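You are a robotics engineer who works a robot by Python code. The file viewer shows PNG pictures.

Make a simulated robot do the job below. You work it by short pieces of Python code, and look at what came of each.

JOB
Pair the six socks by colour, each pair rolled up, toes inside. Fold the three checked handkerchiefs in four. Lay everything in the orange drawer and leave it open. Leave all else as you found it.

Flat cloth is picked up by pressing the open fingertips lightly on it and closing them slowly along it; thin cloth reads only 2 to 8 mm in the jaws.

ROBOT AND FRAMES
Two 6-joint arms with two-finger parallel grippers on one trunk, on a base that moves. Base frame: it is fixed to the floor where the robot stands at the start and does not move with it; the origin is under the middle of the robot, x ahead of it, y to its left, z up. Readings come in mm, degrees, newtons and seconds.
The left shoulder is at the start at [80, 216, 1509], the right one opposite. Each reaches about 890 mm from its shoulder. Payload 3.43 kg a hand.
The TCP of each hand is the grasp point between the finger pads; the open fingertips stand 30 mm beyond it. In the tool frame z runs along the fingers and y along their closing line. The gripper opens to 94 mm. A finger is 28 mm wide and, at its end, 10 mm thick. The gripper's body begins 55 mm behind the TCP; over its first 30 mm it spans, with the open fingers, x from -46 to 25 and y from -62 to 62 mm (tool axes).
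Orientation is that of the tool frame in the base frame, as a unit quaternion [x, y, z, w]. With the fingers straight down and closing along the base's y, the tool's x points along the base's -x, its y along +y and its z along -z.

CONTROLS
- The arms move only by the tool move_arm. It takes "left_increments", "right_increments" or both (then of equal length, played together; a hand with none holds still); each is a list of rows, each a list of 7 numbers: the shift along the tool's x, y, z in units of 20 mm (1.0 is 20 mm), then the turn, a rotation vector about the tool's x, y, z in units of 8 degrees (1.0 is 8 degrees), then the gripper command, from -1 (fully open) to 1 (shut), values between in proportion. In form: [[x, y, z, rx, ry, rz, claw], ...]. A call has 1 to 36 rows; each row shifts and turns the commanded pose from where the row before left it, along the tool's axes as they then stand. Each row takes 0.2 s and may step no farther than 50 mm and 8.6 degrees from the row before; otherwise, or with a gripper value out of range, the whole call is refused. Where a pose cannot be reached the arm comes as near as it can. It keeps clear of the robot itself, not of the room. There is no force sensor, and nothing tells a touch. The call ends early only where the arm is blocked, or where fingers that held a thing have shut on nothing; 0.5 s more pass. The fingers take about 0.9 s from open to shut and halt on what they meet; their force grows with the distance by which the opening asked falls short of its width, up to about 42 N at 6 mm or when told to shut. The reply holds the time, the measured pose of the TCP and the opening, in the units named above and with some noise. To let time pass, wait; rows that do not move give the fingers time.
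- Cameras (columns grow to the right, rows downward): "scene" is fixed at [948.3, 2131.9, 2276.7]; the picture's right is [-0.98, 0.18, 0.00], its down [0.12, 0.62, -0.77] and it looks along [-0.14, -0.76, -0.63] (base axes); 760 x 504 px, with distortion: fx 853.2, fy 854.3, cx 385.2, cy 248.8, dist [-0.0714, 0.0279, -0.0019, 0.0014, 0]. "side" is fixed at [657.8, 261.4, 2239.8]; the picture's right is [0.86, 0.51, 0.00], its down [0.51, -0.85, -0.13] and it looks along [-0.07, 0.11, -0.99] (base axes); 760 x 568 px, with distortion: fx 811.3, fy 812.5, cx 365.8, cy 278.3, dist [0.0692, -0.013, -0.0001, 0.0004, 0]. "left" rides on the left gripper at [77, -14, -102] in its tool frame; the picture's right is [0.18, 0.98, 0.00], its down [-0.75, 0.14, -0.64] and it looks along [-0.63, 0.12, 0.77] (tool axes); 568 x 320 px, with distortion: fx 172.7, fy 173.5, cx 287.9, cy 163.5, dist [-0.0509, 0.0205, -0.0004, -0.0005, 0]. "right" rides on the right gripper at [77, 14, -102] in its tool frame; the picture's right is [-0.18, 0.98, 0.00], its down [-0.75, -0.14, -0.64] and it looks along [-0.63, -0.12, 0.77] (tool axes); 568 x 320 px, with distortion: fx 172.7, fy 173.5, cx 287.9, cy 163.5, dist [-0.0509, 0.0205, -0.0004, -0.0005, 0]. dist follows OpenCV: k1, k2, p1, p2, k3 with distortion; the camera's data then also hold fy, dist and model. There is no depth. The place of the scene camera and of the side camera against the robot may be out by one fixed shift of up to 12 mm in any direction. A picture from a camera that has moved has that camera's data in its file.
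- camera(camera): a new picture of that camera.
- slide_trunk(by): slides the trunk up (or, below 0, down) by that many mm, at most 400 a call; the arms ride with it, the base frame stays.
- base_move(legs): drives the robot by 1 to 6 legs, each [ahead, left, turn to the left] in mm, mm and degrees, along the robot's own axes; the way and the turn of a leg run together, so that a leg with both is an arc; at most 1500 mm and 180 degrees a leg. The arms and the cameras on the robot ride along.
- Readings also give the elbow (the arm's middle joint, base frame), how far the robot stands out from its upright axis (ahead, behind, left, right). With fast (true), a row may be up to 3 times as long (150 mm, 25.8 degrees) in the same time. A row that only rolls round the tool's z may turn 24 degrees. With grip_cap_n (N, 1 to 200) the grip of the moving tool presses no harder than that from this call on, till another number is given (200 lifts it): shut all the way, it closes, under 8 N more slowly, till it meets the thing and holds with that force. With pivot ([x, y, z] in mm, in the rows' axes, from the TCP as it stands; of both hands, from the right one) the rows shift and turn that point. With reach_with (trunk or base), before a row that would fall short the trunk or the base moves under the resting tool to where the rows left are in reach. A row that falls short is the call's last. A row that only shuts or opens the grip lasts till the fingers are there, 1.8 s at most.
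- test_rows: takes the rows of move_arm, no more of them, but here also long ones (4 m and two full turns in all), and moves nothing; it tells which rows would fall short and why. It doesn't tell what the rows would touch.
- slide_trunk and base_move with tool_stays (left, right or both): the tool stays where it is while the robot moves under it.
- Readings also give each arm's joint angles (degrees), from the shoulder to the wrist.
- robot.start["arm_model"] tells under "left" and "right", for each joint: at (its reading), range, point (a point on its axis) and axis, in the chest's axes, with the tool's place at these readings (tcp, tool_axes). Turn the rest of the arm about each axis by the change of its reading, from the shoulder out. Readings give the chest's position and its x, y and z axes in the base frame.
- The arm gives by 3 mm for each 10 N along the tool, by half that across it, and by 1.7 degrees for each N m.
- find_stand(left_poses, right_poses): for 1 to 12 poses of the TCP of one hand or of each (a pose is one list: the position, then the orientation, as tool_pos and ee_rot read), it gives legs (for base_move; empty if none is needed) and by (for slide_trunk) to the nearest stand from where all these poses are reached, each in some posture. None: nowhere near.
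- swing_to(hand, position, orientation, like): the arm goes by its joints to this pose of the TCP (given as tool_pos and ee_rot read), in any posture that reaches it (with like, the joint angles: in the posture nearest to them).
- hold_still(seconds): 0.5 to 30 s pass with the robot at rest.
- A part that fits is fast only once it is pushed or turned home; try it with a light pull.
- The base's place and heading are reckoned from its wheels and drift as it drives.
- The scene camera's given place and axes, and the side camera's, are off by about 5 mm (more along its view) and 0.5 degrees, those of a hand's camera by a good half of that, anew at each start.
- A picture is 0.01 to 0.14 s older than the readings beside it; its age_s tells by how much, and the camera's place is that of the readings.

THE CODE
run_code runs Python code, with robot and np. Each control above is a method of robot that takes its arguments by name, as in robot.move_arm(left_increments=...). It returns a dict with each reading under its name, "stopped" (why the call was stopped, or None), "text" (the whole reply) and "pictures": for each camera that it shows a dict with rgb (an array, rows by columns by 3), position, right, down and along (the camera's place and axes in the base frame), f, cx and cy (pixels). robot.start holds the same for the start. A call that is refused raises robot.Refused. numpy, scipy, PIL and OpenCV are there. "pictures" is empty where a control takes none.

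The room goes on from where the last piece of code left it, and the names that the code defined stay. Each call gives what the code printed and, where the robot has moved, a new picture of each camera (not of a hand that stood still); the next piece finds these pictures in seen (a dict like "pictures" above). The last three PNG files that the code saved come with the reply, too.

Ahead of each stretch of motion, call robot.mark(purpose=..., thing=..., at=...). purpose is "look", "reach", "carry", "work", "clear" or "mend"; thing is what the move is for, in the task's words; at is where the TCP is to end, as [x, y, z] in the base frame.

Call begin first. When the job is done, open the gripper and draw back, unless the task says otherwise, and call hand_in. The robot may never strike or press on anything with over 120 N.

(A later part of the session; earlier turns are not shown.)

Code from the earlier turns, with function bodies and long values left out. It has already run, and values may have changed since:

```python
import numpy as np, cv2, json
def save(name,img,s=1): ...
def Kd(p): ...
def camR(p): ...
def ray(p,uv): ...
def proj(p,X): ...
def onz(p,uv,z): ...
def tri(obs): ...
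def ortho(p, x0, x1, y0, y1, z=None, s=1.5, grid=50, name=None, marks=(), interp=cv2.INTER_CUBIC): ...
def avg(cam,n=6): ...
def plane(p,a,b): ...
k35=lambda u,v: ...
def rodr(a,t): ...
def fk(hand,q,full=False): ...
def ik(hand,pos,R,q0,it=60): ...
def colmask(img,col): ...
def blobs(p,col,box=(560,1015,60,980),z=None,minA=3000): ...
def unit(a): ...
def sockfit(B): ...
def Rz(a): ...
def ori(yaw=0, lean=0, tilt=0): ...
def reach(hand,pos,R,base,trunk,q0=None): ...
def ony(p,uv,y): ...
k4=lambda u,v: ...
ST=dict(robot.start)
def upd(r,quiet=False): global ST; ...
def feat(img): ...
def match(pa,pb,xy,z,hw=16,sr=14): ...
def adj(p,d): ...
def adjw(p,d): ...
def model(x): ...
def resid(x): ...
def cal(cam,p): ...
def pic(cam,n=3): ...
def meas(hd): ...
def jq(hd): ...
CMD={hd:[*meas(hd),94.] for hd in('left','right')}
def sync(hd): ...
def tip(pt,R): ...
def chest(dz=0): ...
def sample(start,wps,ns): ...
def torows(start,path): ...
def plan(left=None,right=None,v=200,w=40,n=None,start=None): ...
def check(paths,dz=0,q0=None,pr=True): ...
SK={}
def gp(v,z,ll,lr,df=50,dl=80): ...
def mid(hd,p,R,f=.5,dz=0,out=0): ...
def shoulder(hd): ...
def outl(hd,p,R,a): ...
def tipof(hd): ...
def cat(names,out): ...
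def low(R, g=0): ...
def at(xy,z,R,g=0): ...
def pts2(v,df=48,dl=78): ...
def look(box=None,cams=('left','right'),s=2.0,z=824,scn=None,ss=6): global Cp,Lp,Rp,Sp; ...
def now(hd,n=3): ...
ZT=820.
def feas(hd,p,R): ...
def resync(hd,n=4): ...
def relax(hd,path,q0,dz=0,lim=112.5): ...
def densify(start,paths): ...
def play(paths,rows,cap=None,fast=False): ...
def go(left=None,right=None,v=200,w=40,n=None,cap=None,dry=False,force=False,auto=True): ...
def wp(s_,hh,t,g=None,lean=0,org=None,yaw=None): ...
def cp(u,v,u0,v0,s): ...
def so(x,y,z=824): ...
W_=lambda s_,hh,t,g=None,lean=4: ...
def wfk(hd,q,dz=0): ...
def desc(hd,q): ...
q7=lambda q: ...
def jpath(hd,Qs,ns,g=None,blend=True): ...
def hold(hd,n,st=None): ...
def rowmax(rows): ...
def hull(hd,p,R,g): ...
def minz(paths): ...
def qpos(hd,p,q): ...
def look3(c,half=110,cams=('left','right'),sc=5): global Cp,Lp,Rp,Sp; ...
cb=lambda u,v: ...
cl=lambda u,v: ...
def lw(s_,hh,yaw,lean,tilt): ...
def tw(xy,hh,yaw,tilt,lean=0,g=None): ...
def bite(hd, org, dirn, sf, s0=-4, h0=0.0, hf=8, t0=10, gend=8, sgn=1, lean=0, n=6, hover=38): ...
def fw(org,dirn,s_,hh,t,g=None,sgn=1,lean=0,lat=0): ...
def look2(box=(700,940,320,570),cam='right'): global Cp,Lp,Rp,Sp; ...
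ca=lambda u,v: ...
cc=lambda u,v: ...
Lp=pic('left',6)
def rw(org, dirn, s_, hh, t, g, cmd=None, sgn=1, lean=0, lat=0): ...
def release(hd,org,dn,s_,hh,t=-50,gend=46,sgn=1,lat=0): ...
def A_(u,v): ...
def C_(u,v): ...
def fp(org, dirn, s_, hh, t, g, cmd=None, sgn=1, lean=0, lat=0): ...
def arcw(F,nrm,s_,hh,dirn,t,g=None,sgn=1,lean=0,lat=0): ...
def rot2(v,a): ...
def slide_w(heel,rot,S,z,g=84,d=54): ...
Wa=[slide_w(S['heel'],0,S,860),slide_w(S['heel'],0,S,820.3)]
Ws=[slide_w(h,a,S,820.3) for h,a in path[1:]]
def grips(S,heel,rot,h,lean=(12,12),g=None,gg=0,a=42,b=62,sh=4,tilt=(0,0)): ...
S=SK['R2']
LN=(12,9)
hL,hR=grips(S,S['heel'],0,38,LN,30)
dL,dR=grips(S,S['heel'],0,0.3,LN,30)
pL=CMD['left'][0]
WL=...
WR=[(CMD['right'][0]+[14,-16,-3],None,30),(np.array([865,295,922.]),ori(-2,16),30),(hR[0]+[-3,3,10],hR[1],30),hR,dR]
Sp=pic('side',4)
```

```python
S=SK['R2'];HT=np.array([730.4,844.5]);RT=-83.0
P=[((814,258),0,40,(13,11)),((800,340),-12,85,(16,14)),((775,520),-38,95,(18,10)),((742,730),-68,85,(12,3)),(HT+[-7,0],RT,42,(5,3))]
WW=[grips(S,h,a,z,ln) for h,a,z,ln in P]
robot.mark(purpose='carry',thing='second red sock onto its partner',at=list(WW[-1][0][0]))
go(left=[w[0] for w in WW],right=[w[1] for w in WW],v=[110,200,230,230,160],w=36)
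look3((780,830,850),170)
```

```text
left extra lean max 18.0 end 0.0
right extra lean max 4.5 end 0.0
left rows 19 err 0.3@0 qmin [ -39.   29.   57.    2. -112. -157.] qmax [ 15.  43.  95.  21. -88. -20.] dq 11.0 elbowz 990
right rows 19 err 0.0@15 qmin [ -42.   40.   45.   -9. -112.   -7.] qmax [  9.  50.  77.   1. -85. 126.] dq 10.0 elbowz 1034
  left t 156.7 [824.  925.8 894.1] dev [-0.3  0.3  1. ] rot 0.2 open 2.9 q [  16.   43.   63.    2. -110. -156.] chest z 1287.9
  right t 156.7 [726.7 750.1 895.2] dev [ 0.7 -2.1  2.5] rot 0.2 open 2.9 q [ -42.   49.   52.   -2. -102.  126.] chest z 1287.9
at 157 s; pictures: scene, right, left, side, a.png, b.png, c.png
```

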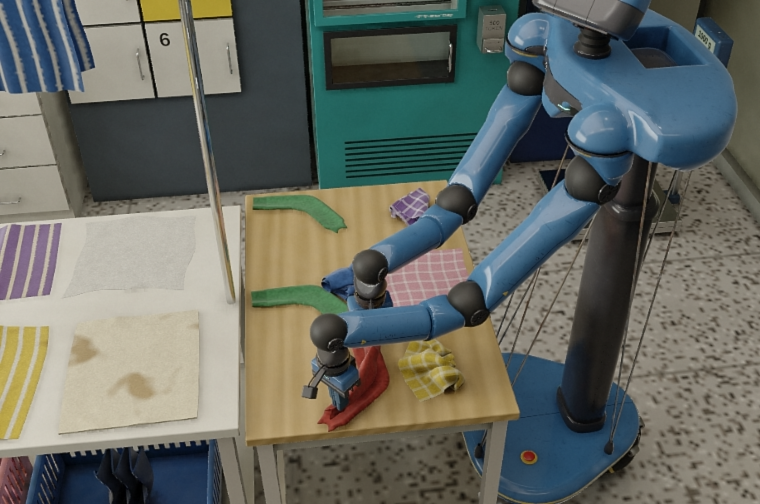

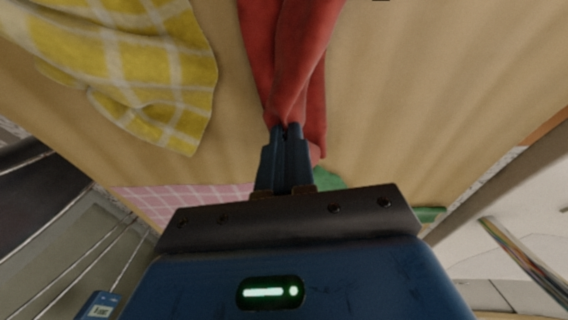

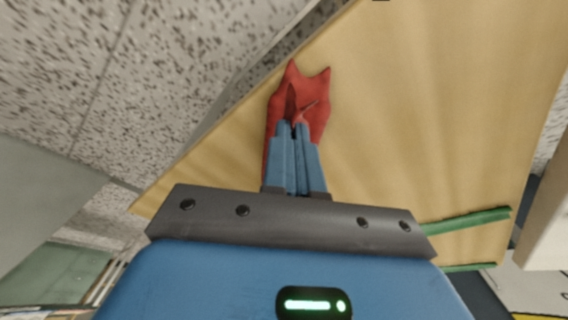

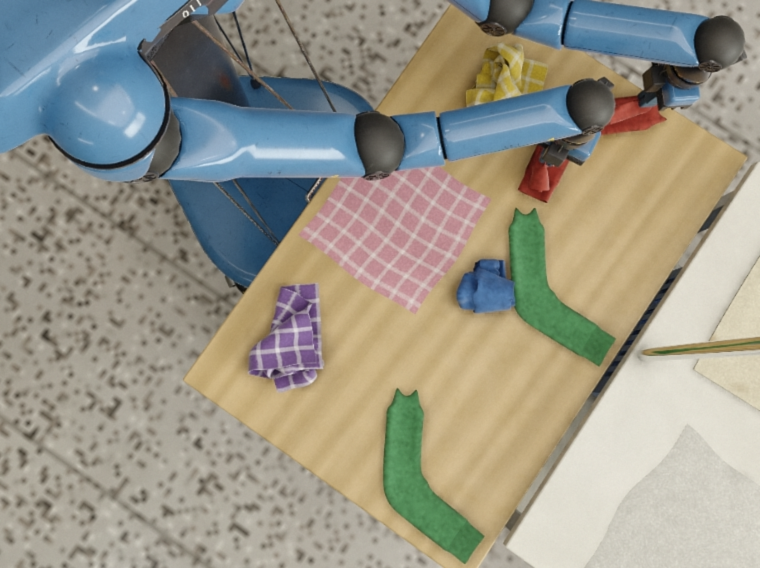

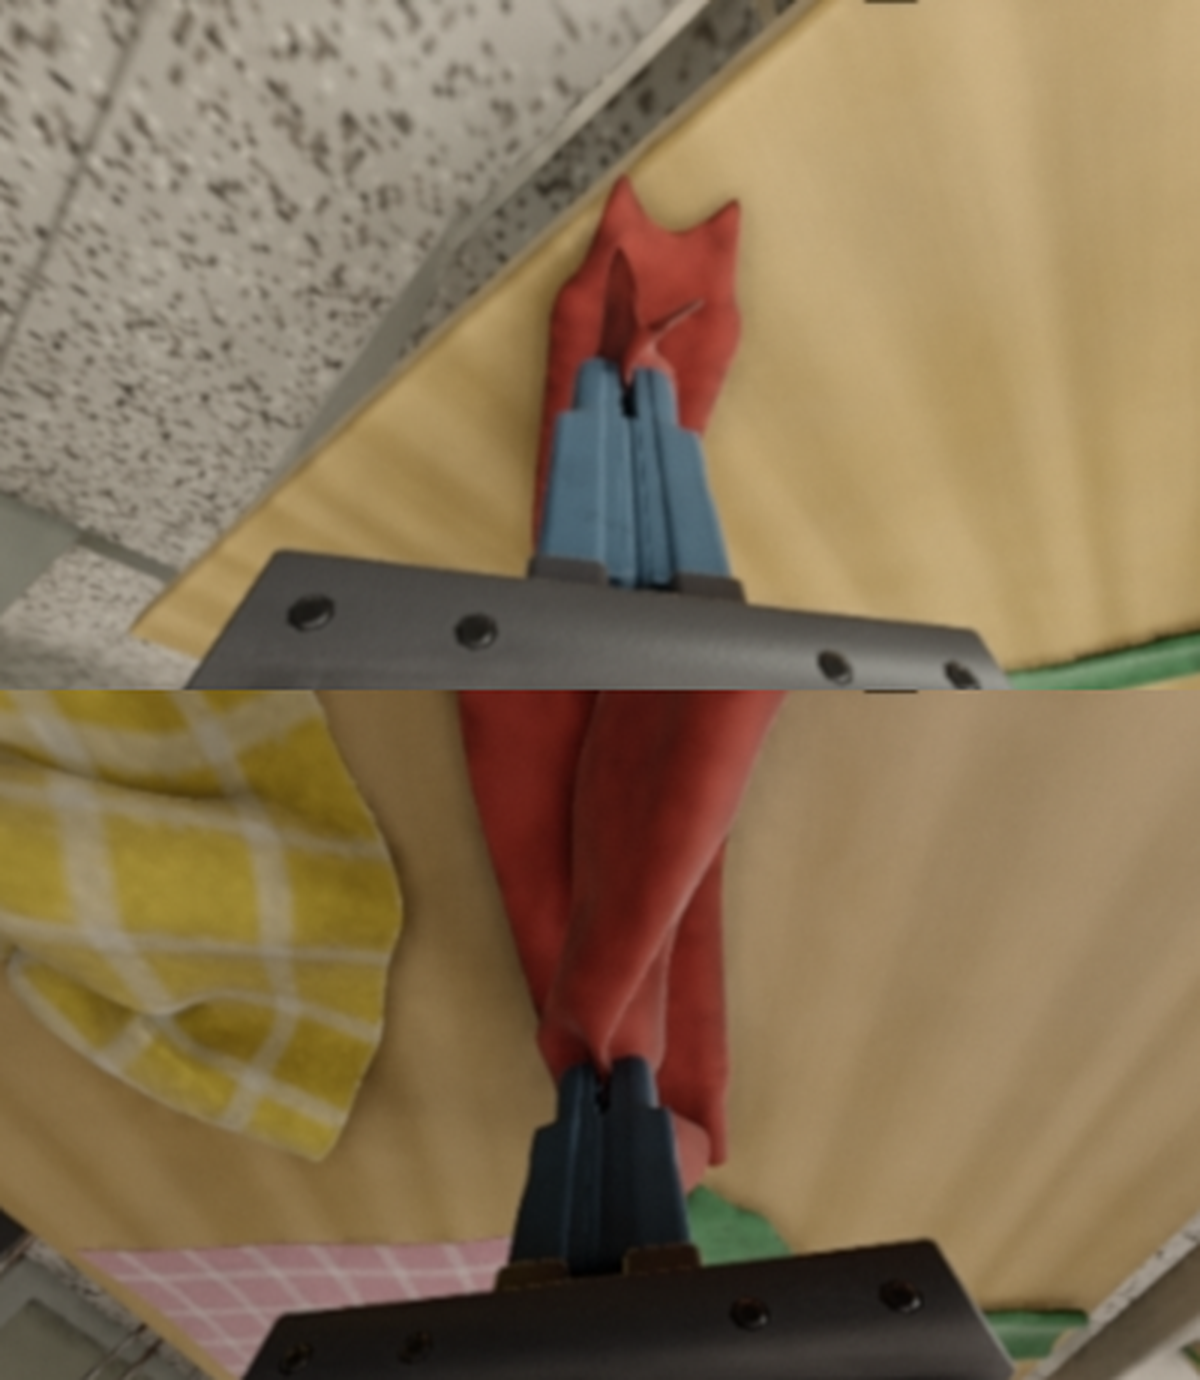

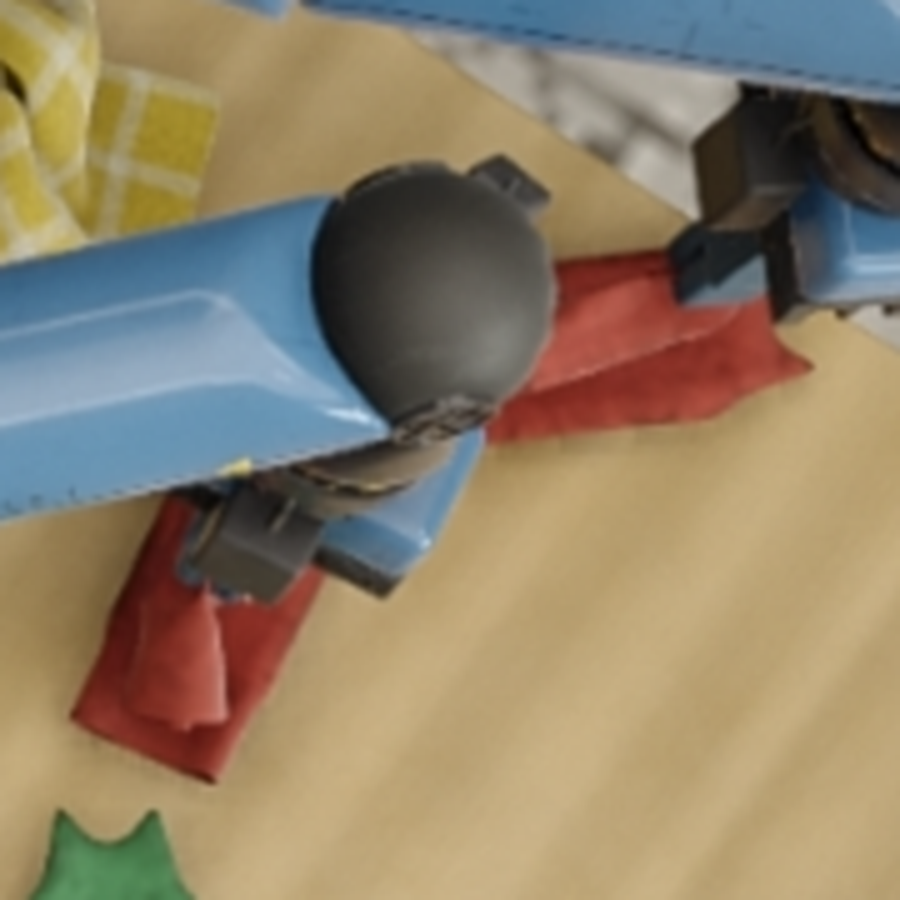

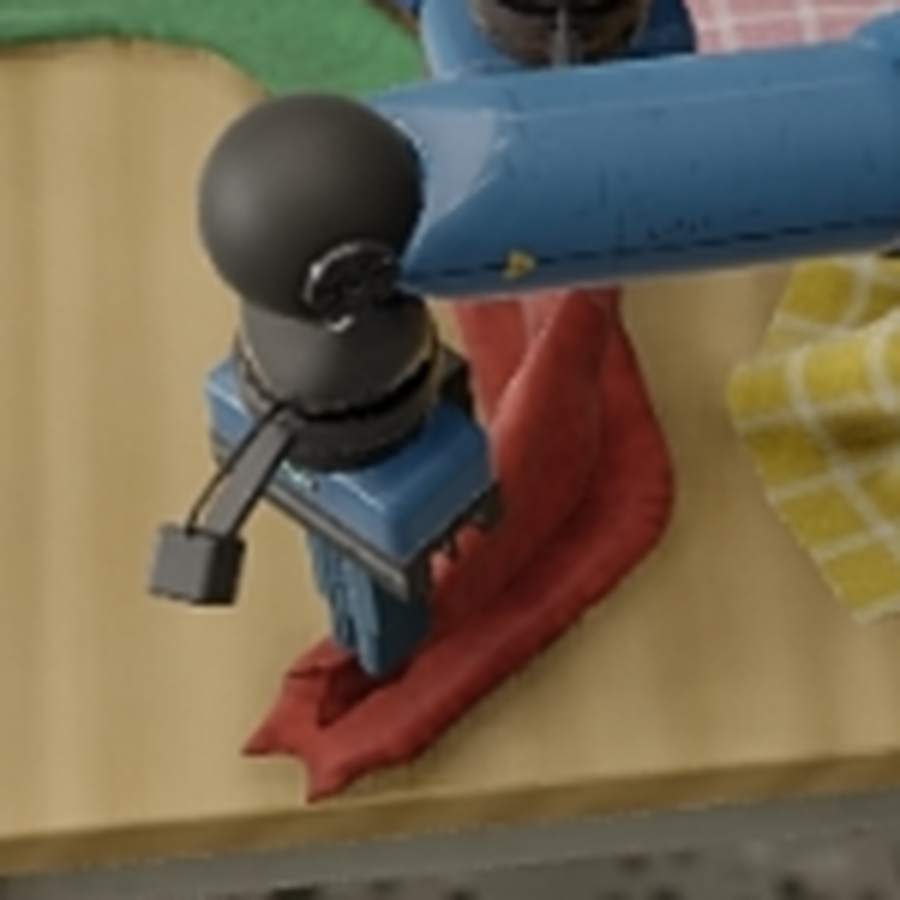

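```python
u=unit(156)
P=[(HT+u*18,RT,52,(5,3)),(HT+u*28,RT,44,(5,3)),(HT+u*22,RT,28,(5,3)),(HT+u*9,RT,12,(4,3)),(HT+[0,1],RT,(3,1.5),(3,2))]
WW=[grips(S,h,a,z,ln) for h,a,z,ln in P]
robot.mark(purpose='carry',thing='second red sock onto its partner',at=list(WW[-1][0][0]))
go(left=[w[0] for w in WW],right=[w[1] for w in WW],n=[1,1,1,2,2])
go(left=[(None,None,34),(None,None,34)],right=[(None,None,34),(None,None,34)],n=[4,1])
look3((780,830,850),170)
```

```text
left extra lean max 1.5 end 0.0
left rows 7 err 0.2@3 qmin [  15.   39.   57.    1. -112. -158.] qmax [  17.   42.   70.    2. -102. -157.] dq 6.0 elbowz 1030
right rows 7 err 0.3@3 qmin [ -44.   48.   41.   -2. -104.  126.] qmax [-41.  50.  54.  -2. -93. 128.] dq 4.0 elbowz 1071
  left t 158.5 [829.2 925.9 857.1] dev [-1.3 -0.   3.4] rot 0.2 open 2.9 q [  15.   42.   58.    1. -102. -157.] chest z 1288.0
  right t 158.5 [732.8 750.7 857.1] dev [-0.2 -2.   5.1] rot 0.2 open 2.9 q [-41.  50.  43.  -2. -94. 126.] chest z 1288.0
left rows 5 err 0.1@0 qmin [  15.   42.   56.    1. -102. -157.] qmax [  15.   42.   56.    1. -102. -157.] dq 0.0 elbowz 1046
right rows 5 err 0.2@0 qmin [-41.  51.  40.  -2. -92. 126.] qmax [-41.  51.  40.  -2. -92. 126.] dq 0.0 elbowz 1088
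  left t 166.2 [829.9 926.  855.5] dev [-0.6  0.1  1.8] rot 0.2 open 33.6 q [  15.   42.   58.    1. -102. -157.] chest z 1287.9
  right t 166.2 [733.5 750.6 854.8] dev [ 0.5 -2.1  2.8] rot 0.4 open 34.4 q [-41.  50.  43.  -2. -94. 126.] chest z 1287.9
at 166 s; pictures: scene, right, left, side, a.png, b.png, c.png
```

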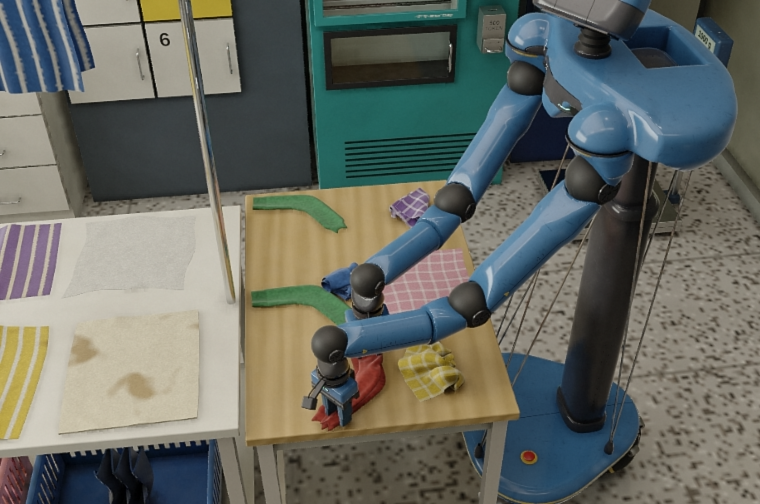

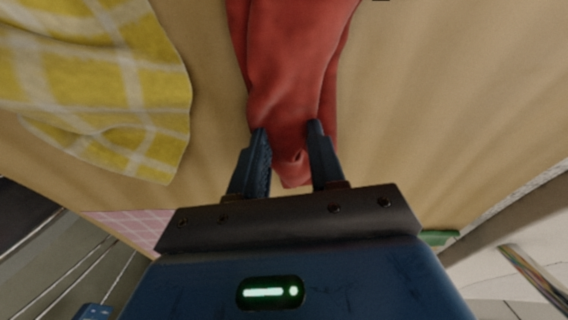

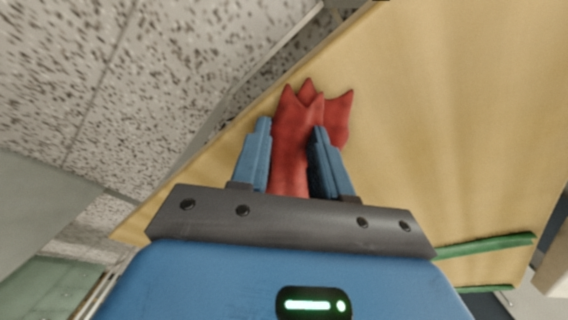

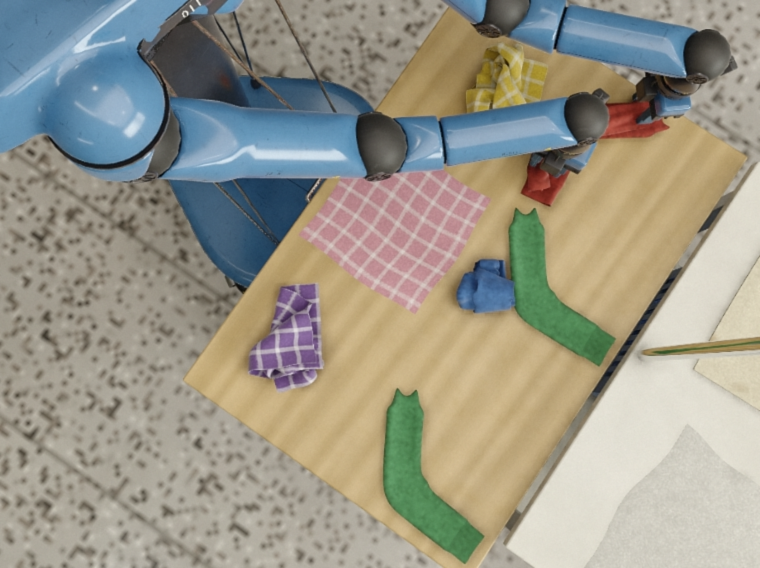

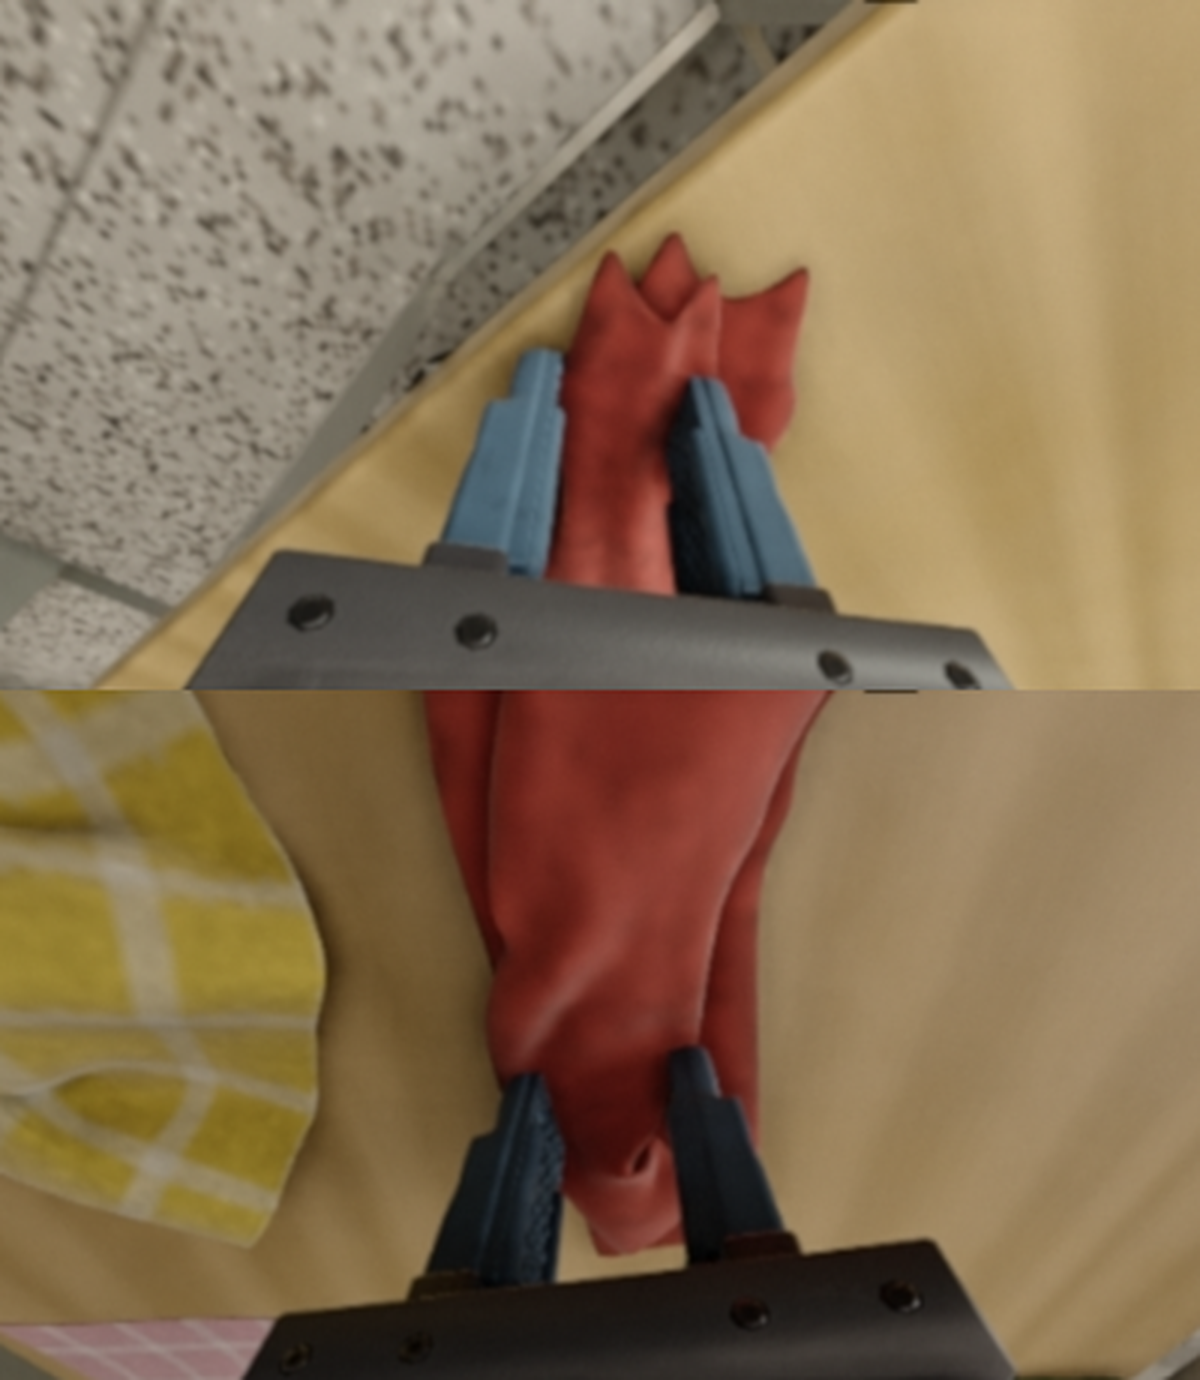

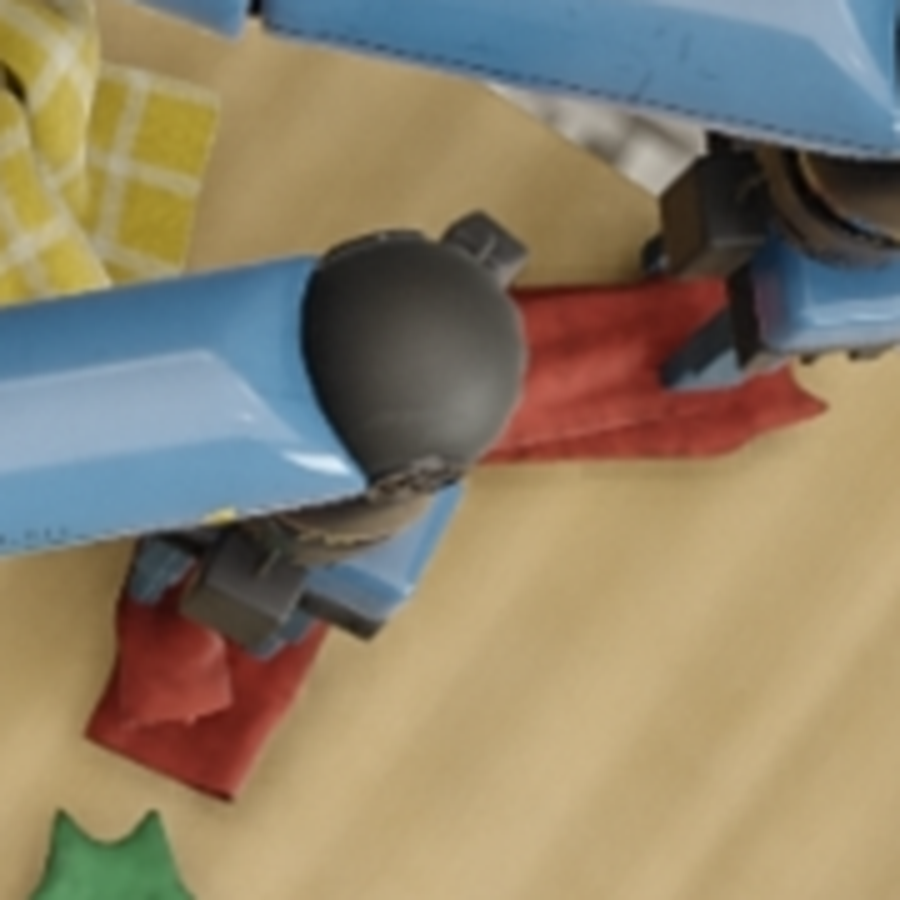

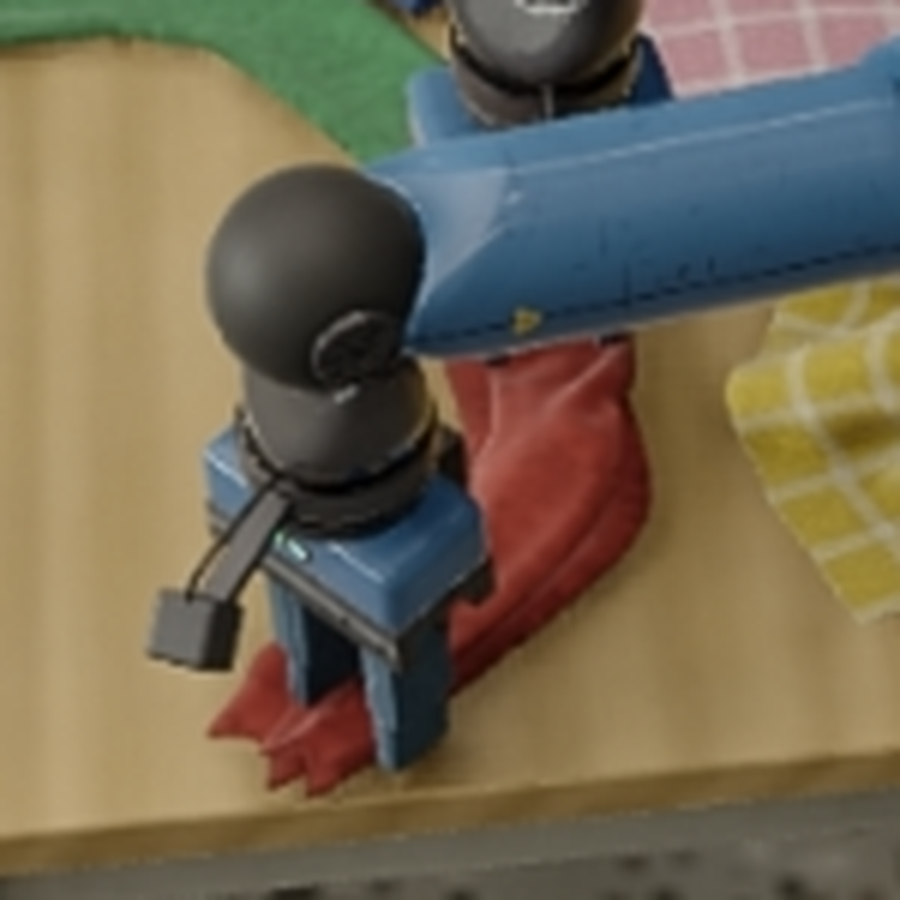

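```python
for uv,z in[((675,233),822),((806,268),822),((610,252),825),((716,277),827),((668,322),830),((735,298),822)]:print(onz(Lp,(84+uv[0]/3,uv[1]/3),z))
org=(867,941);dn=-144
pL=CMD['left'][0];pR=CMD['right'][0]
hov=fp(org,dn,30,36,0,32,sgn=-1)
G2=SK['G2'];hR=slide_w(G2['heel'],0,G2,872)
WL=[(pL+[0,0,22],None,36),(pL+[8,2,40],ori(-120,0,-6),34),(hov[0]+[-3,0,6],ori(-85,4),32),hov]
WR=[(pR+[0,0,24],None,36),(pR+[20,-70,75],ori(-66,5),44),(np.array([790,420,935.]),ori(-10,18),66),hR]
robot.mark(purpose='reach',thing='red socks: the toes',at=list(hov[0]))
go(left=WL,right=WR,v=[120,220,260,260],w=42)
look2((680,920,660,1000),'left')
```

```text
[869.8 948.1 822. ]
[888.7 920.4 822. ]
[856.3 955.8 825. ]
[871.5 935.3 827. ]
[856.8 935.4 830. ]
[871.5 925.7 822. ]
right extra lean max 1.5 end 0.0
left rows 20 err 0.2@10 qmin [  13.   42.   55.   -4. -107. -157.] qmax [  16.   47.   61.    4. -101.  -68.] dq 8.0 elbowz 1046
right rows 20 err 0.0@5 qmin [ -41.   26.   46.  -10. -112.  -76.] qmax [ 19.  50.  98.   3. -97. 126.] dq 12.0 elbowz 979
  left t 170.6 [855.6 932.5 886.5] dev [-0.1 -0.3  0.5] rot 0.3 open 33.6 q [  15.   46.   56.   -0. -102.  -67.] chest z 1287.9
  right t 170.6 [817.9 146.5 902.2] dev [-0.  -1.6  0.2] rot 0.4 open 82.3 q [  20.   45.   60.    0. -106.  -77.] chest z 1287.9
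at 171 s; pictures: scene, right, left, side, a.png, b.png, c.png
```

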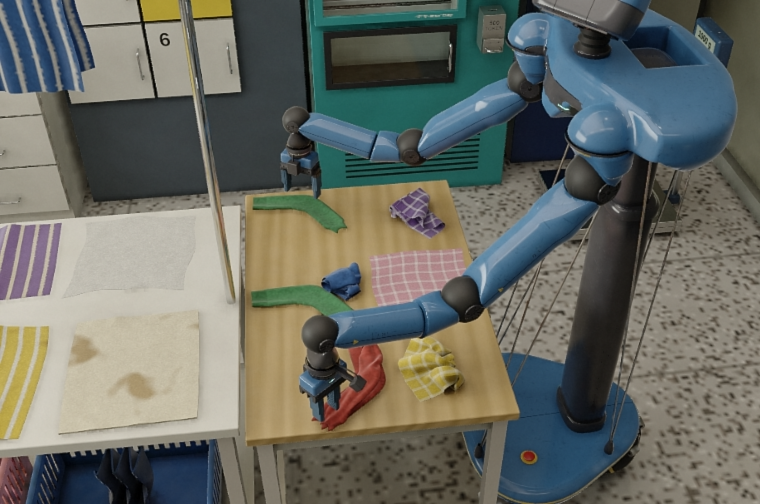

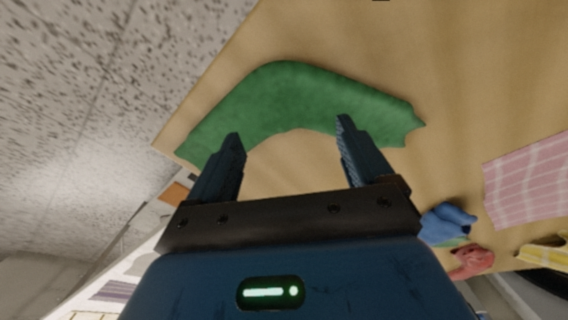

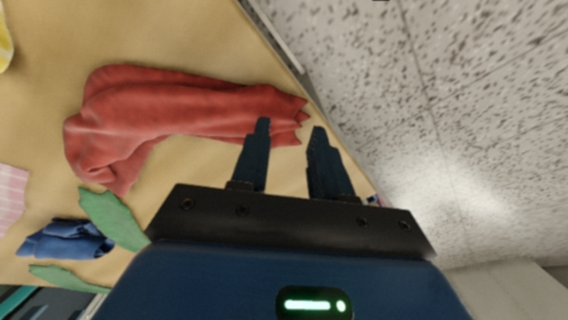

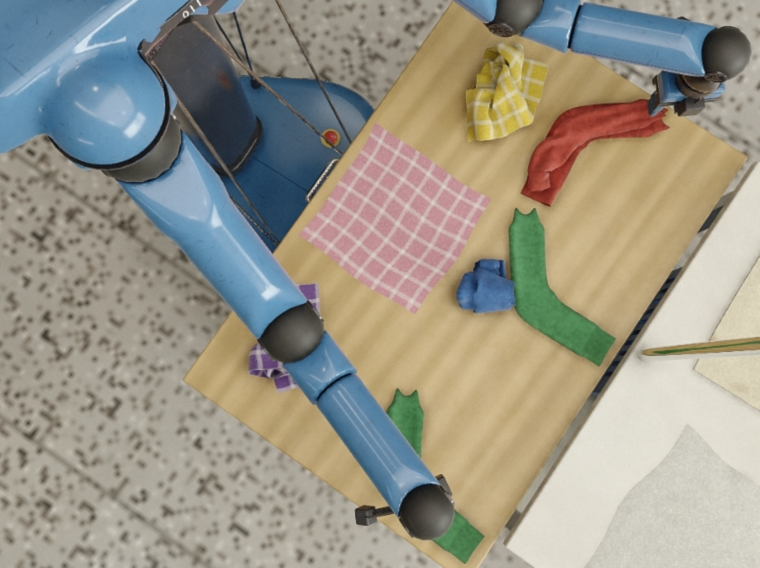

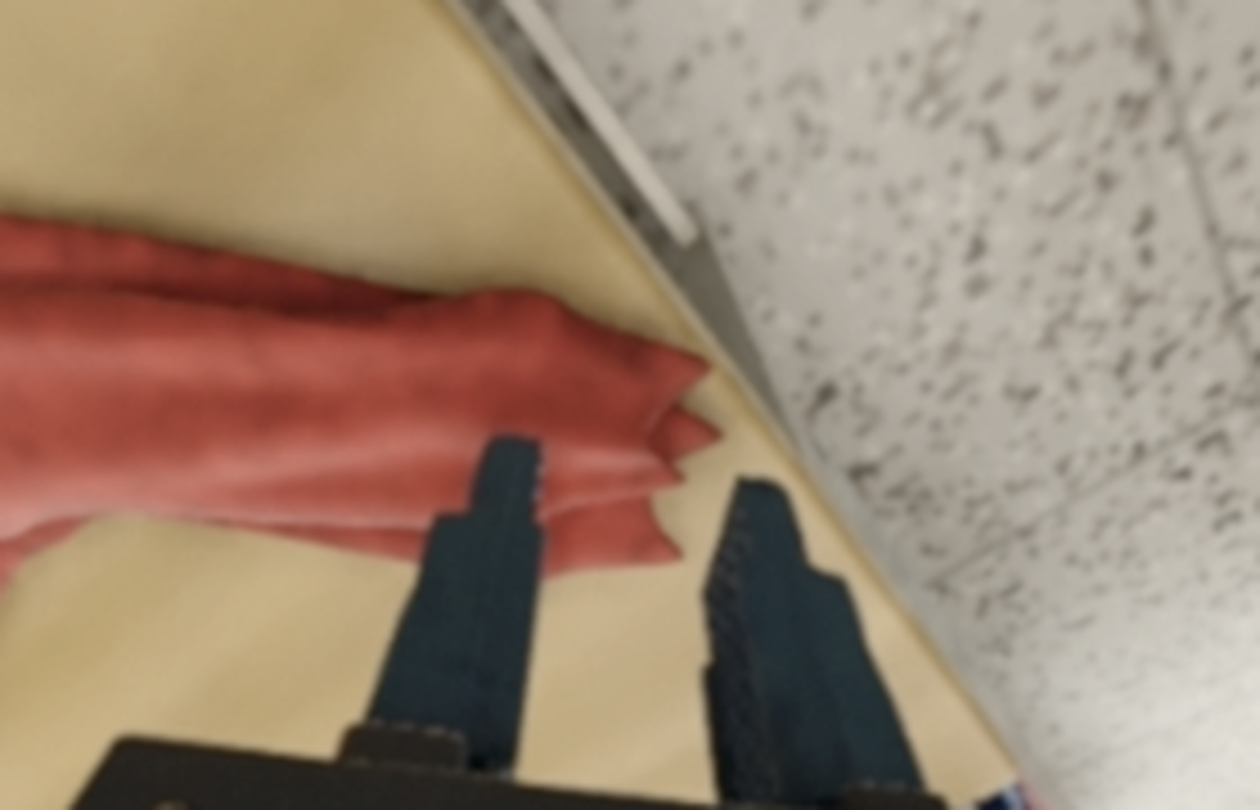

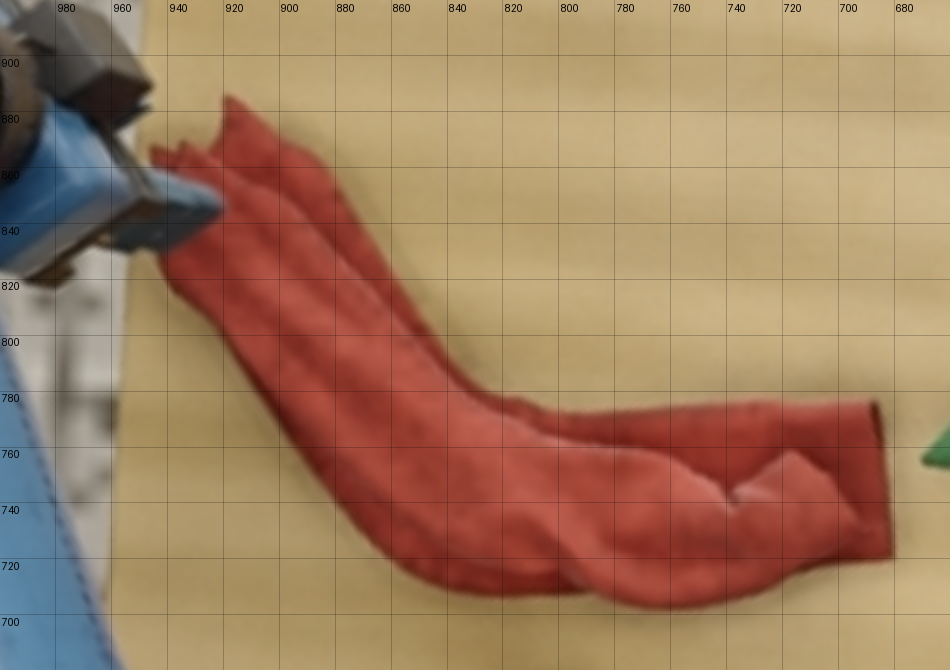

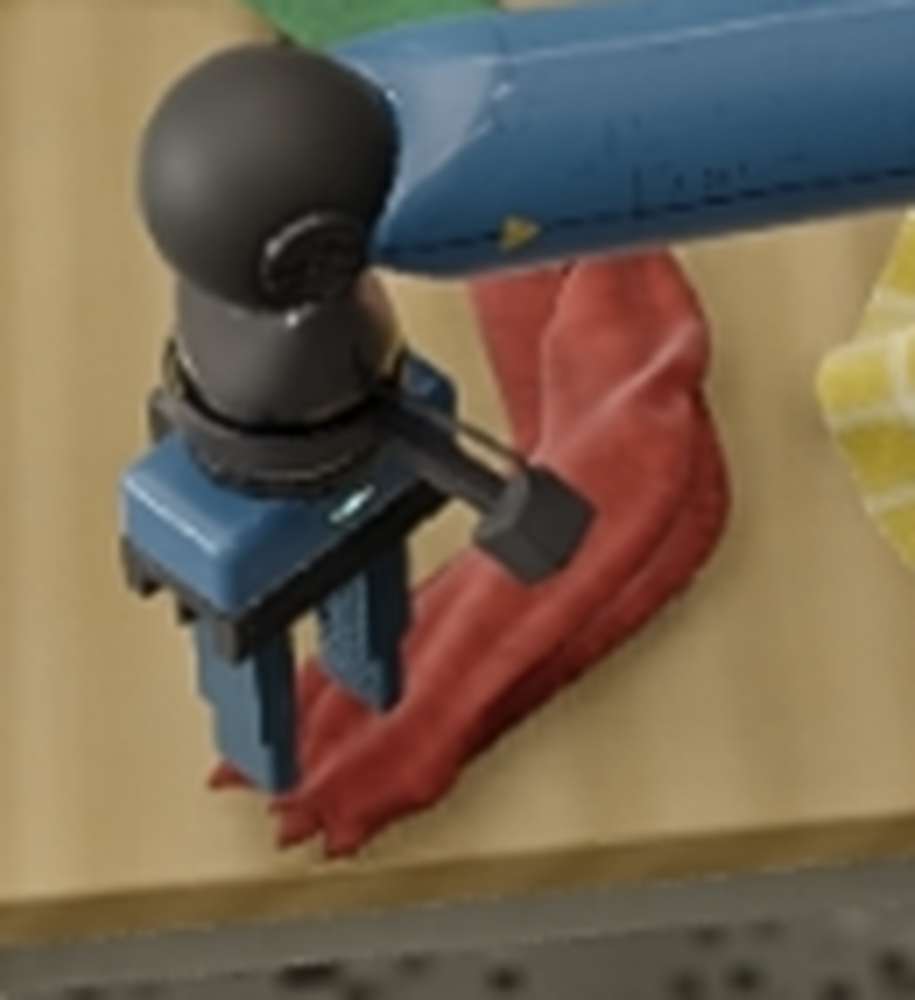

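```python
def epinch(hd,org,dn,sf,s0,hf,sgn,tmax=28,hover=None,gend=8,t_h=None):
    g=sf-s0;tt=lambda g_:min(tmax,np.degrees(np.arcsin((hf+.7)/(g_+10))))
    A=[fp(org,dn,sf,hf,tt(g),g,sgn=sgn)]
    if hover:A=[fp(org,dn,sf,hover,tt(g)*.7 if t_h is None else t_h,g,sgn=sgn)]+A
    g1=.66*g
    B=[fp(org,dn,sf,hf,tt(g1),g1,sgn=sgn),fp(org,dn,sf,hf,tt(gend+3),gend+3,gend*.6,sgn=sgn),fp(org,dn,sf,hf,tt(gend),gend,0,sgn=sgn)]
    go(**{hd:A},v=[200,80][-len(A):]);go(**{hd:B},n=[2,3,2])
org=(871,940);dn=-143
robot.mark(purpose='reach',thing='red socks: the toes',at=list(fp(org,dn,32,2.5,4,38,sgn=-1)[0]))
epinch('left',org,dn,32,-6,2.5,-1,tmax=8,hover=18,gend=5)
look2((680,920,660,1000),'left')
```

```text
left rows 2 err 0.1@0 qmin [ 15.  50.  38.   1. -97. -67.] qmax [ 15.  52.  45.   2. -94. -67.] dq 6.0 elbowz 1083
  left t 171.7 [861.5 933.  853.5] dev [-0.7 -0.4  2.3] rot 0.2 open 37.6 q [ 15.  51.  40.   2. -94. -67.] chest z 1287.9
left rows 7 err 0.1@0 qmin [ 15.  52.  37.   2. -97. -67.] qmax [ 15.  52.  39.   3. -94. -67.] dq 1.0 elbowz 1092
  left t 183.0 [851.3 924.9 854.2] dev [0.5 0.2 2.3] rot 0.1 open 3.6 q [ 15.  52.  38.   3. -97. -67.] chest z 1287.9
at 183 s; pictures: scene, left, side, a.png, b.png, c.png
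```

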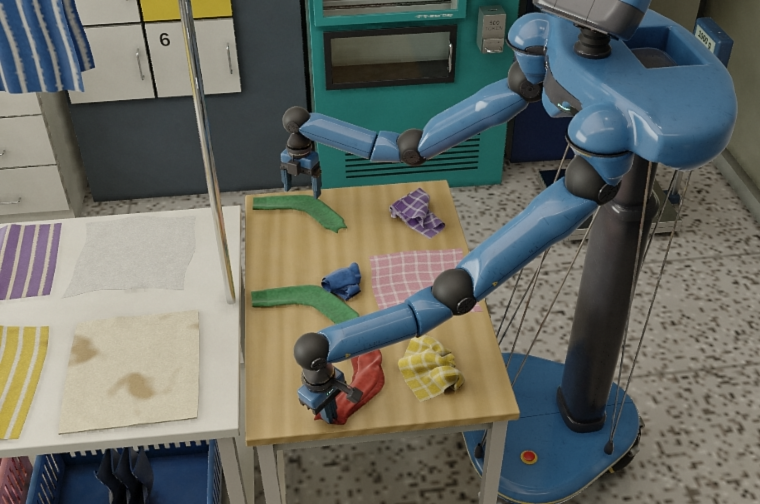

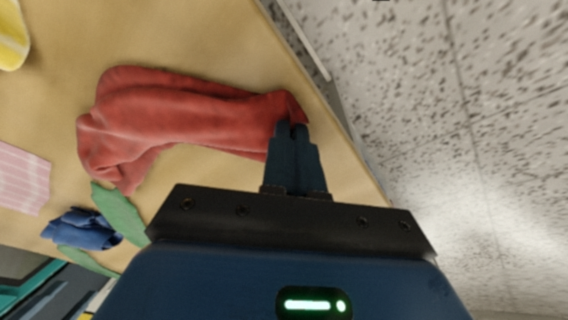

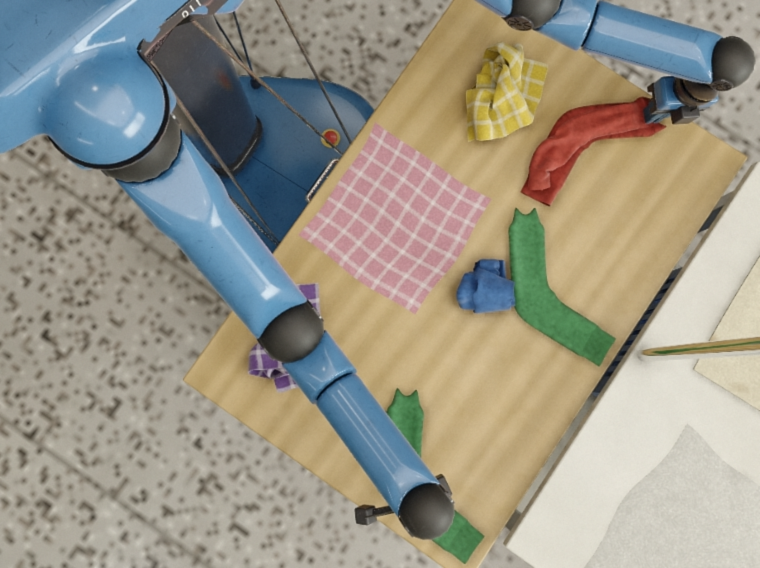

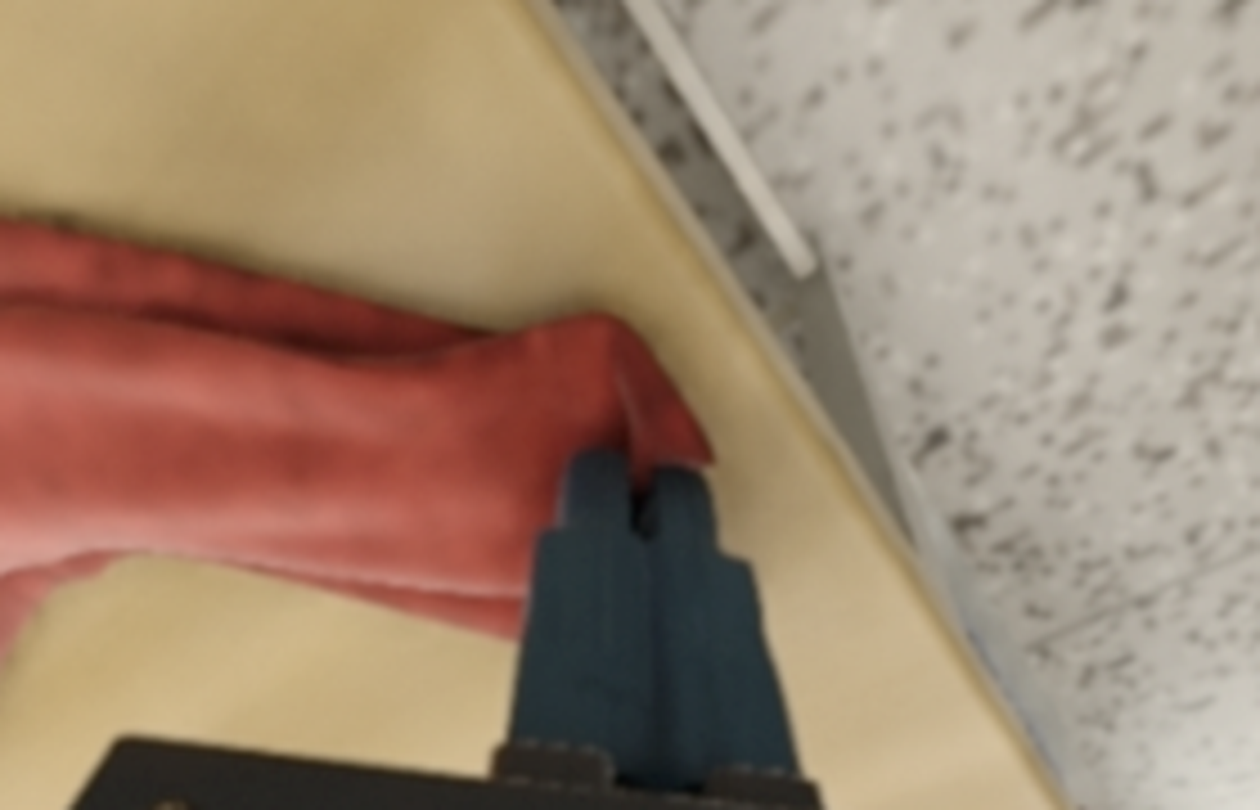

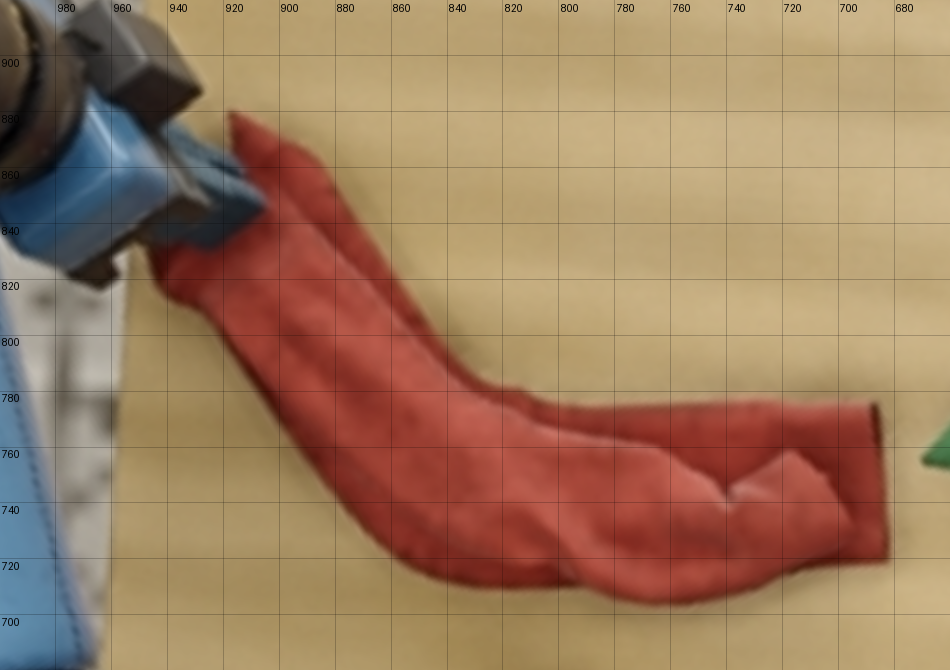

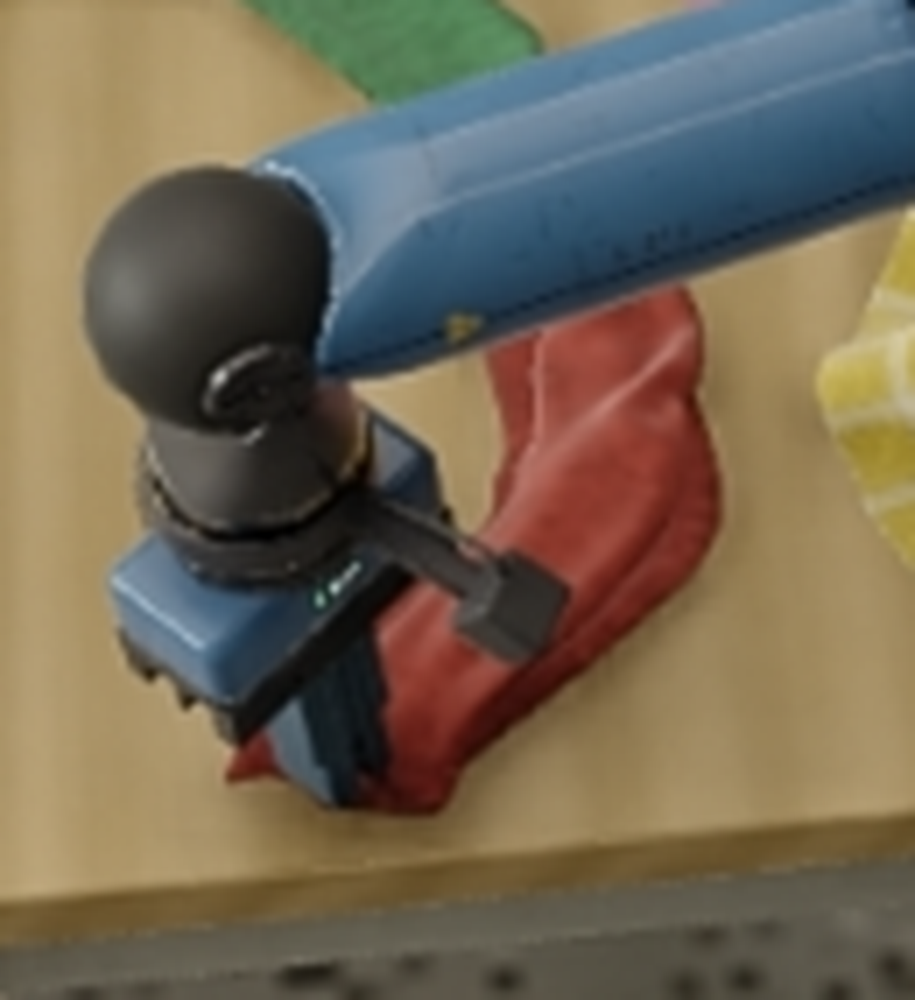

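```python
print(ST.get('text')[:1500])
F=np.array(org)+unit(dn)*66;nr=dn
def turn(F,nr,r,d0,d1,sgn,t0=8,hp=5,hend=17,send=None,top=None):
    send=r-5 if send is None else send;top=hp+r if top is None else top
    S_=[(-r*.93,hp+(top-hp)*.42,t0*.6),(-r*.55,hp+(top-hp)*.86,-6),(0,top,-22),(send*.62,hend+(top-hend)*.68,-38),(send,hend,-48)]
    return [arcw(F,nr,s_,hh,d0+(d1-d0)*f,t,None,sgn) for (s_,hh,t),f in zip(S_,(.08,.28,.55,.82,1))]
W=turn(F,nr,36,-143,-143,-1,send=31,top=40)
robot.mark(purpose='work',thing='red socks: fold the toes over',at=list(W[-1][0]))
go(left=W,n=[2,2,2,2,2])
look2((680,920,660,1000),'left')
```

```text
clock: 183.0
left_tool_pos: [851.3, 924.9, 854.2]
left_ee_rot: [0.445, 0.893, -0.063, -0.032]
left_opening: 3.6
left_joint angles: [15.3, 52.0, 0.0, 38.0, 3.2, -97.4, -66.9]
left_elbow: [566.0, 865.0, 1094.0]
right_tool_pos: [817.7, 146.7, 902.2]
right_ee_rot: [-0.468, 0.884, 0.002, 0.0]
right_opening: 82.3
right_joint angles: [19.6, 45.2, 0.0, 60.2, 0.1, -105.6, -76.6]
right_elbow: [523.0, 258.0, 1059.0]
left joints allow a turn about the tool's z of: [100.0, -230.0]
trunk travel left (down, up): [-619.0, 221.0]
robot x, y, heading: [182.2, 577.1, -1.3]
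stands out: [730.0, 380.0, 450.0, 500.0]
chest position: [182.5, 576.3, 1287.9]
chest axes: [[0.9998, -0.0208, -0.0001], [0.0208, 0.9998, 0.0001], [0.0001, -0.0001, 1.0]]
left rows 10 err 0.1@2 qmin [  -1.    6.   44.  -30. -104.  -67.] qmax [ 15.  50. 102.   3. -70. -50.] dq 12.0 elbowz 932
  left t 186.1 [776.1 868.9 857.4] dev [0.4 0.7 0.3] rot 0.3 open 3.4 q [ -1.   6. 102. -30. -70. -50.] chest z 1287.9
at 186 s; pictures: scene, left, side, a.png, b.png, c.png
```

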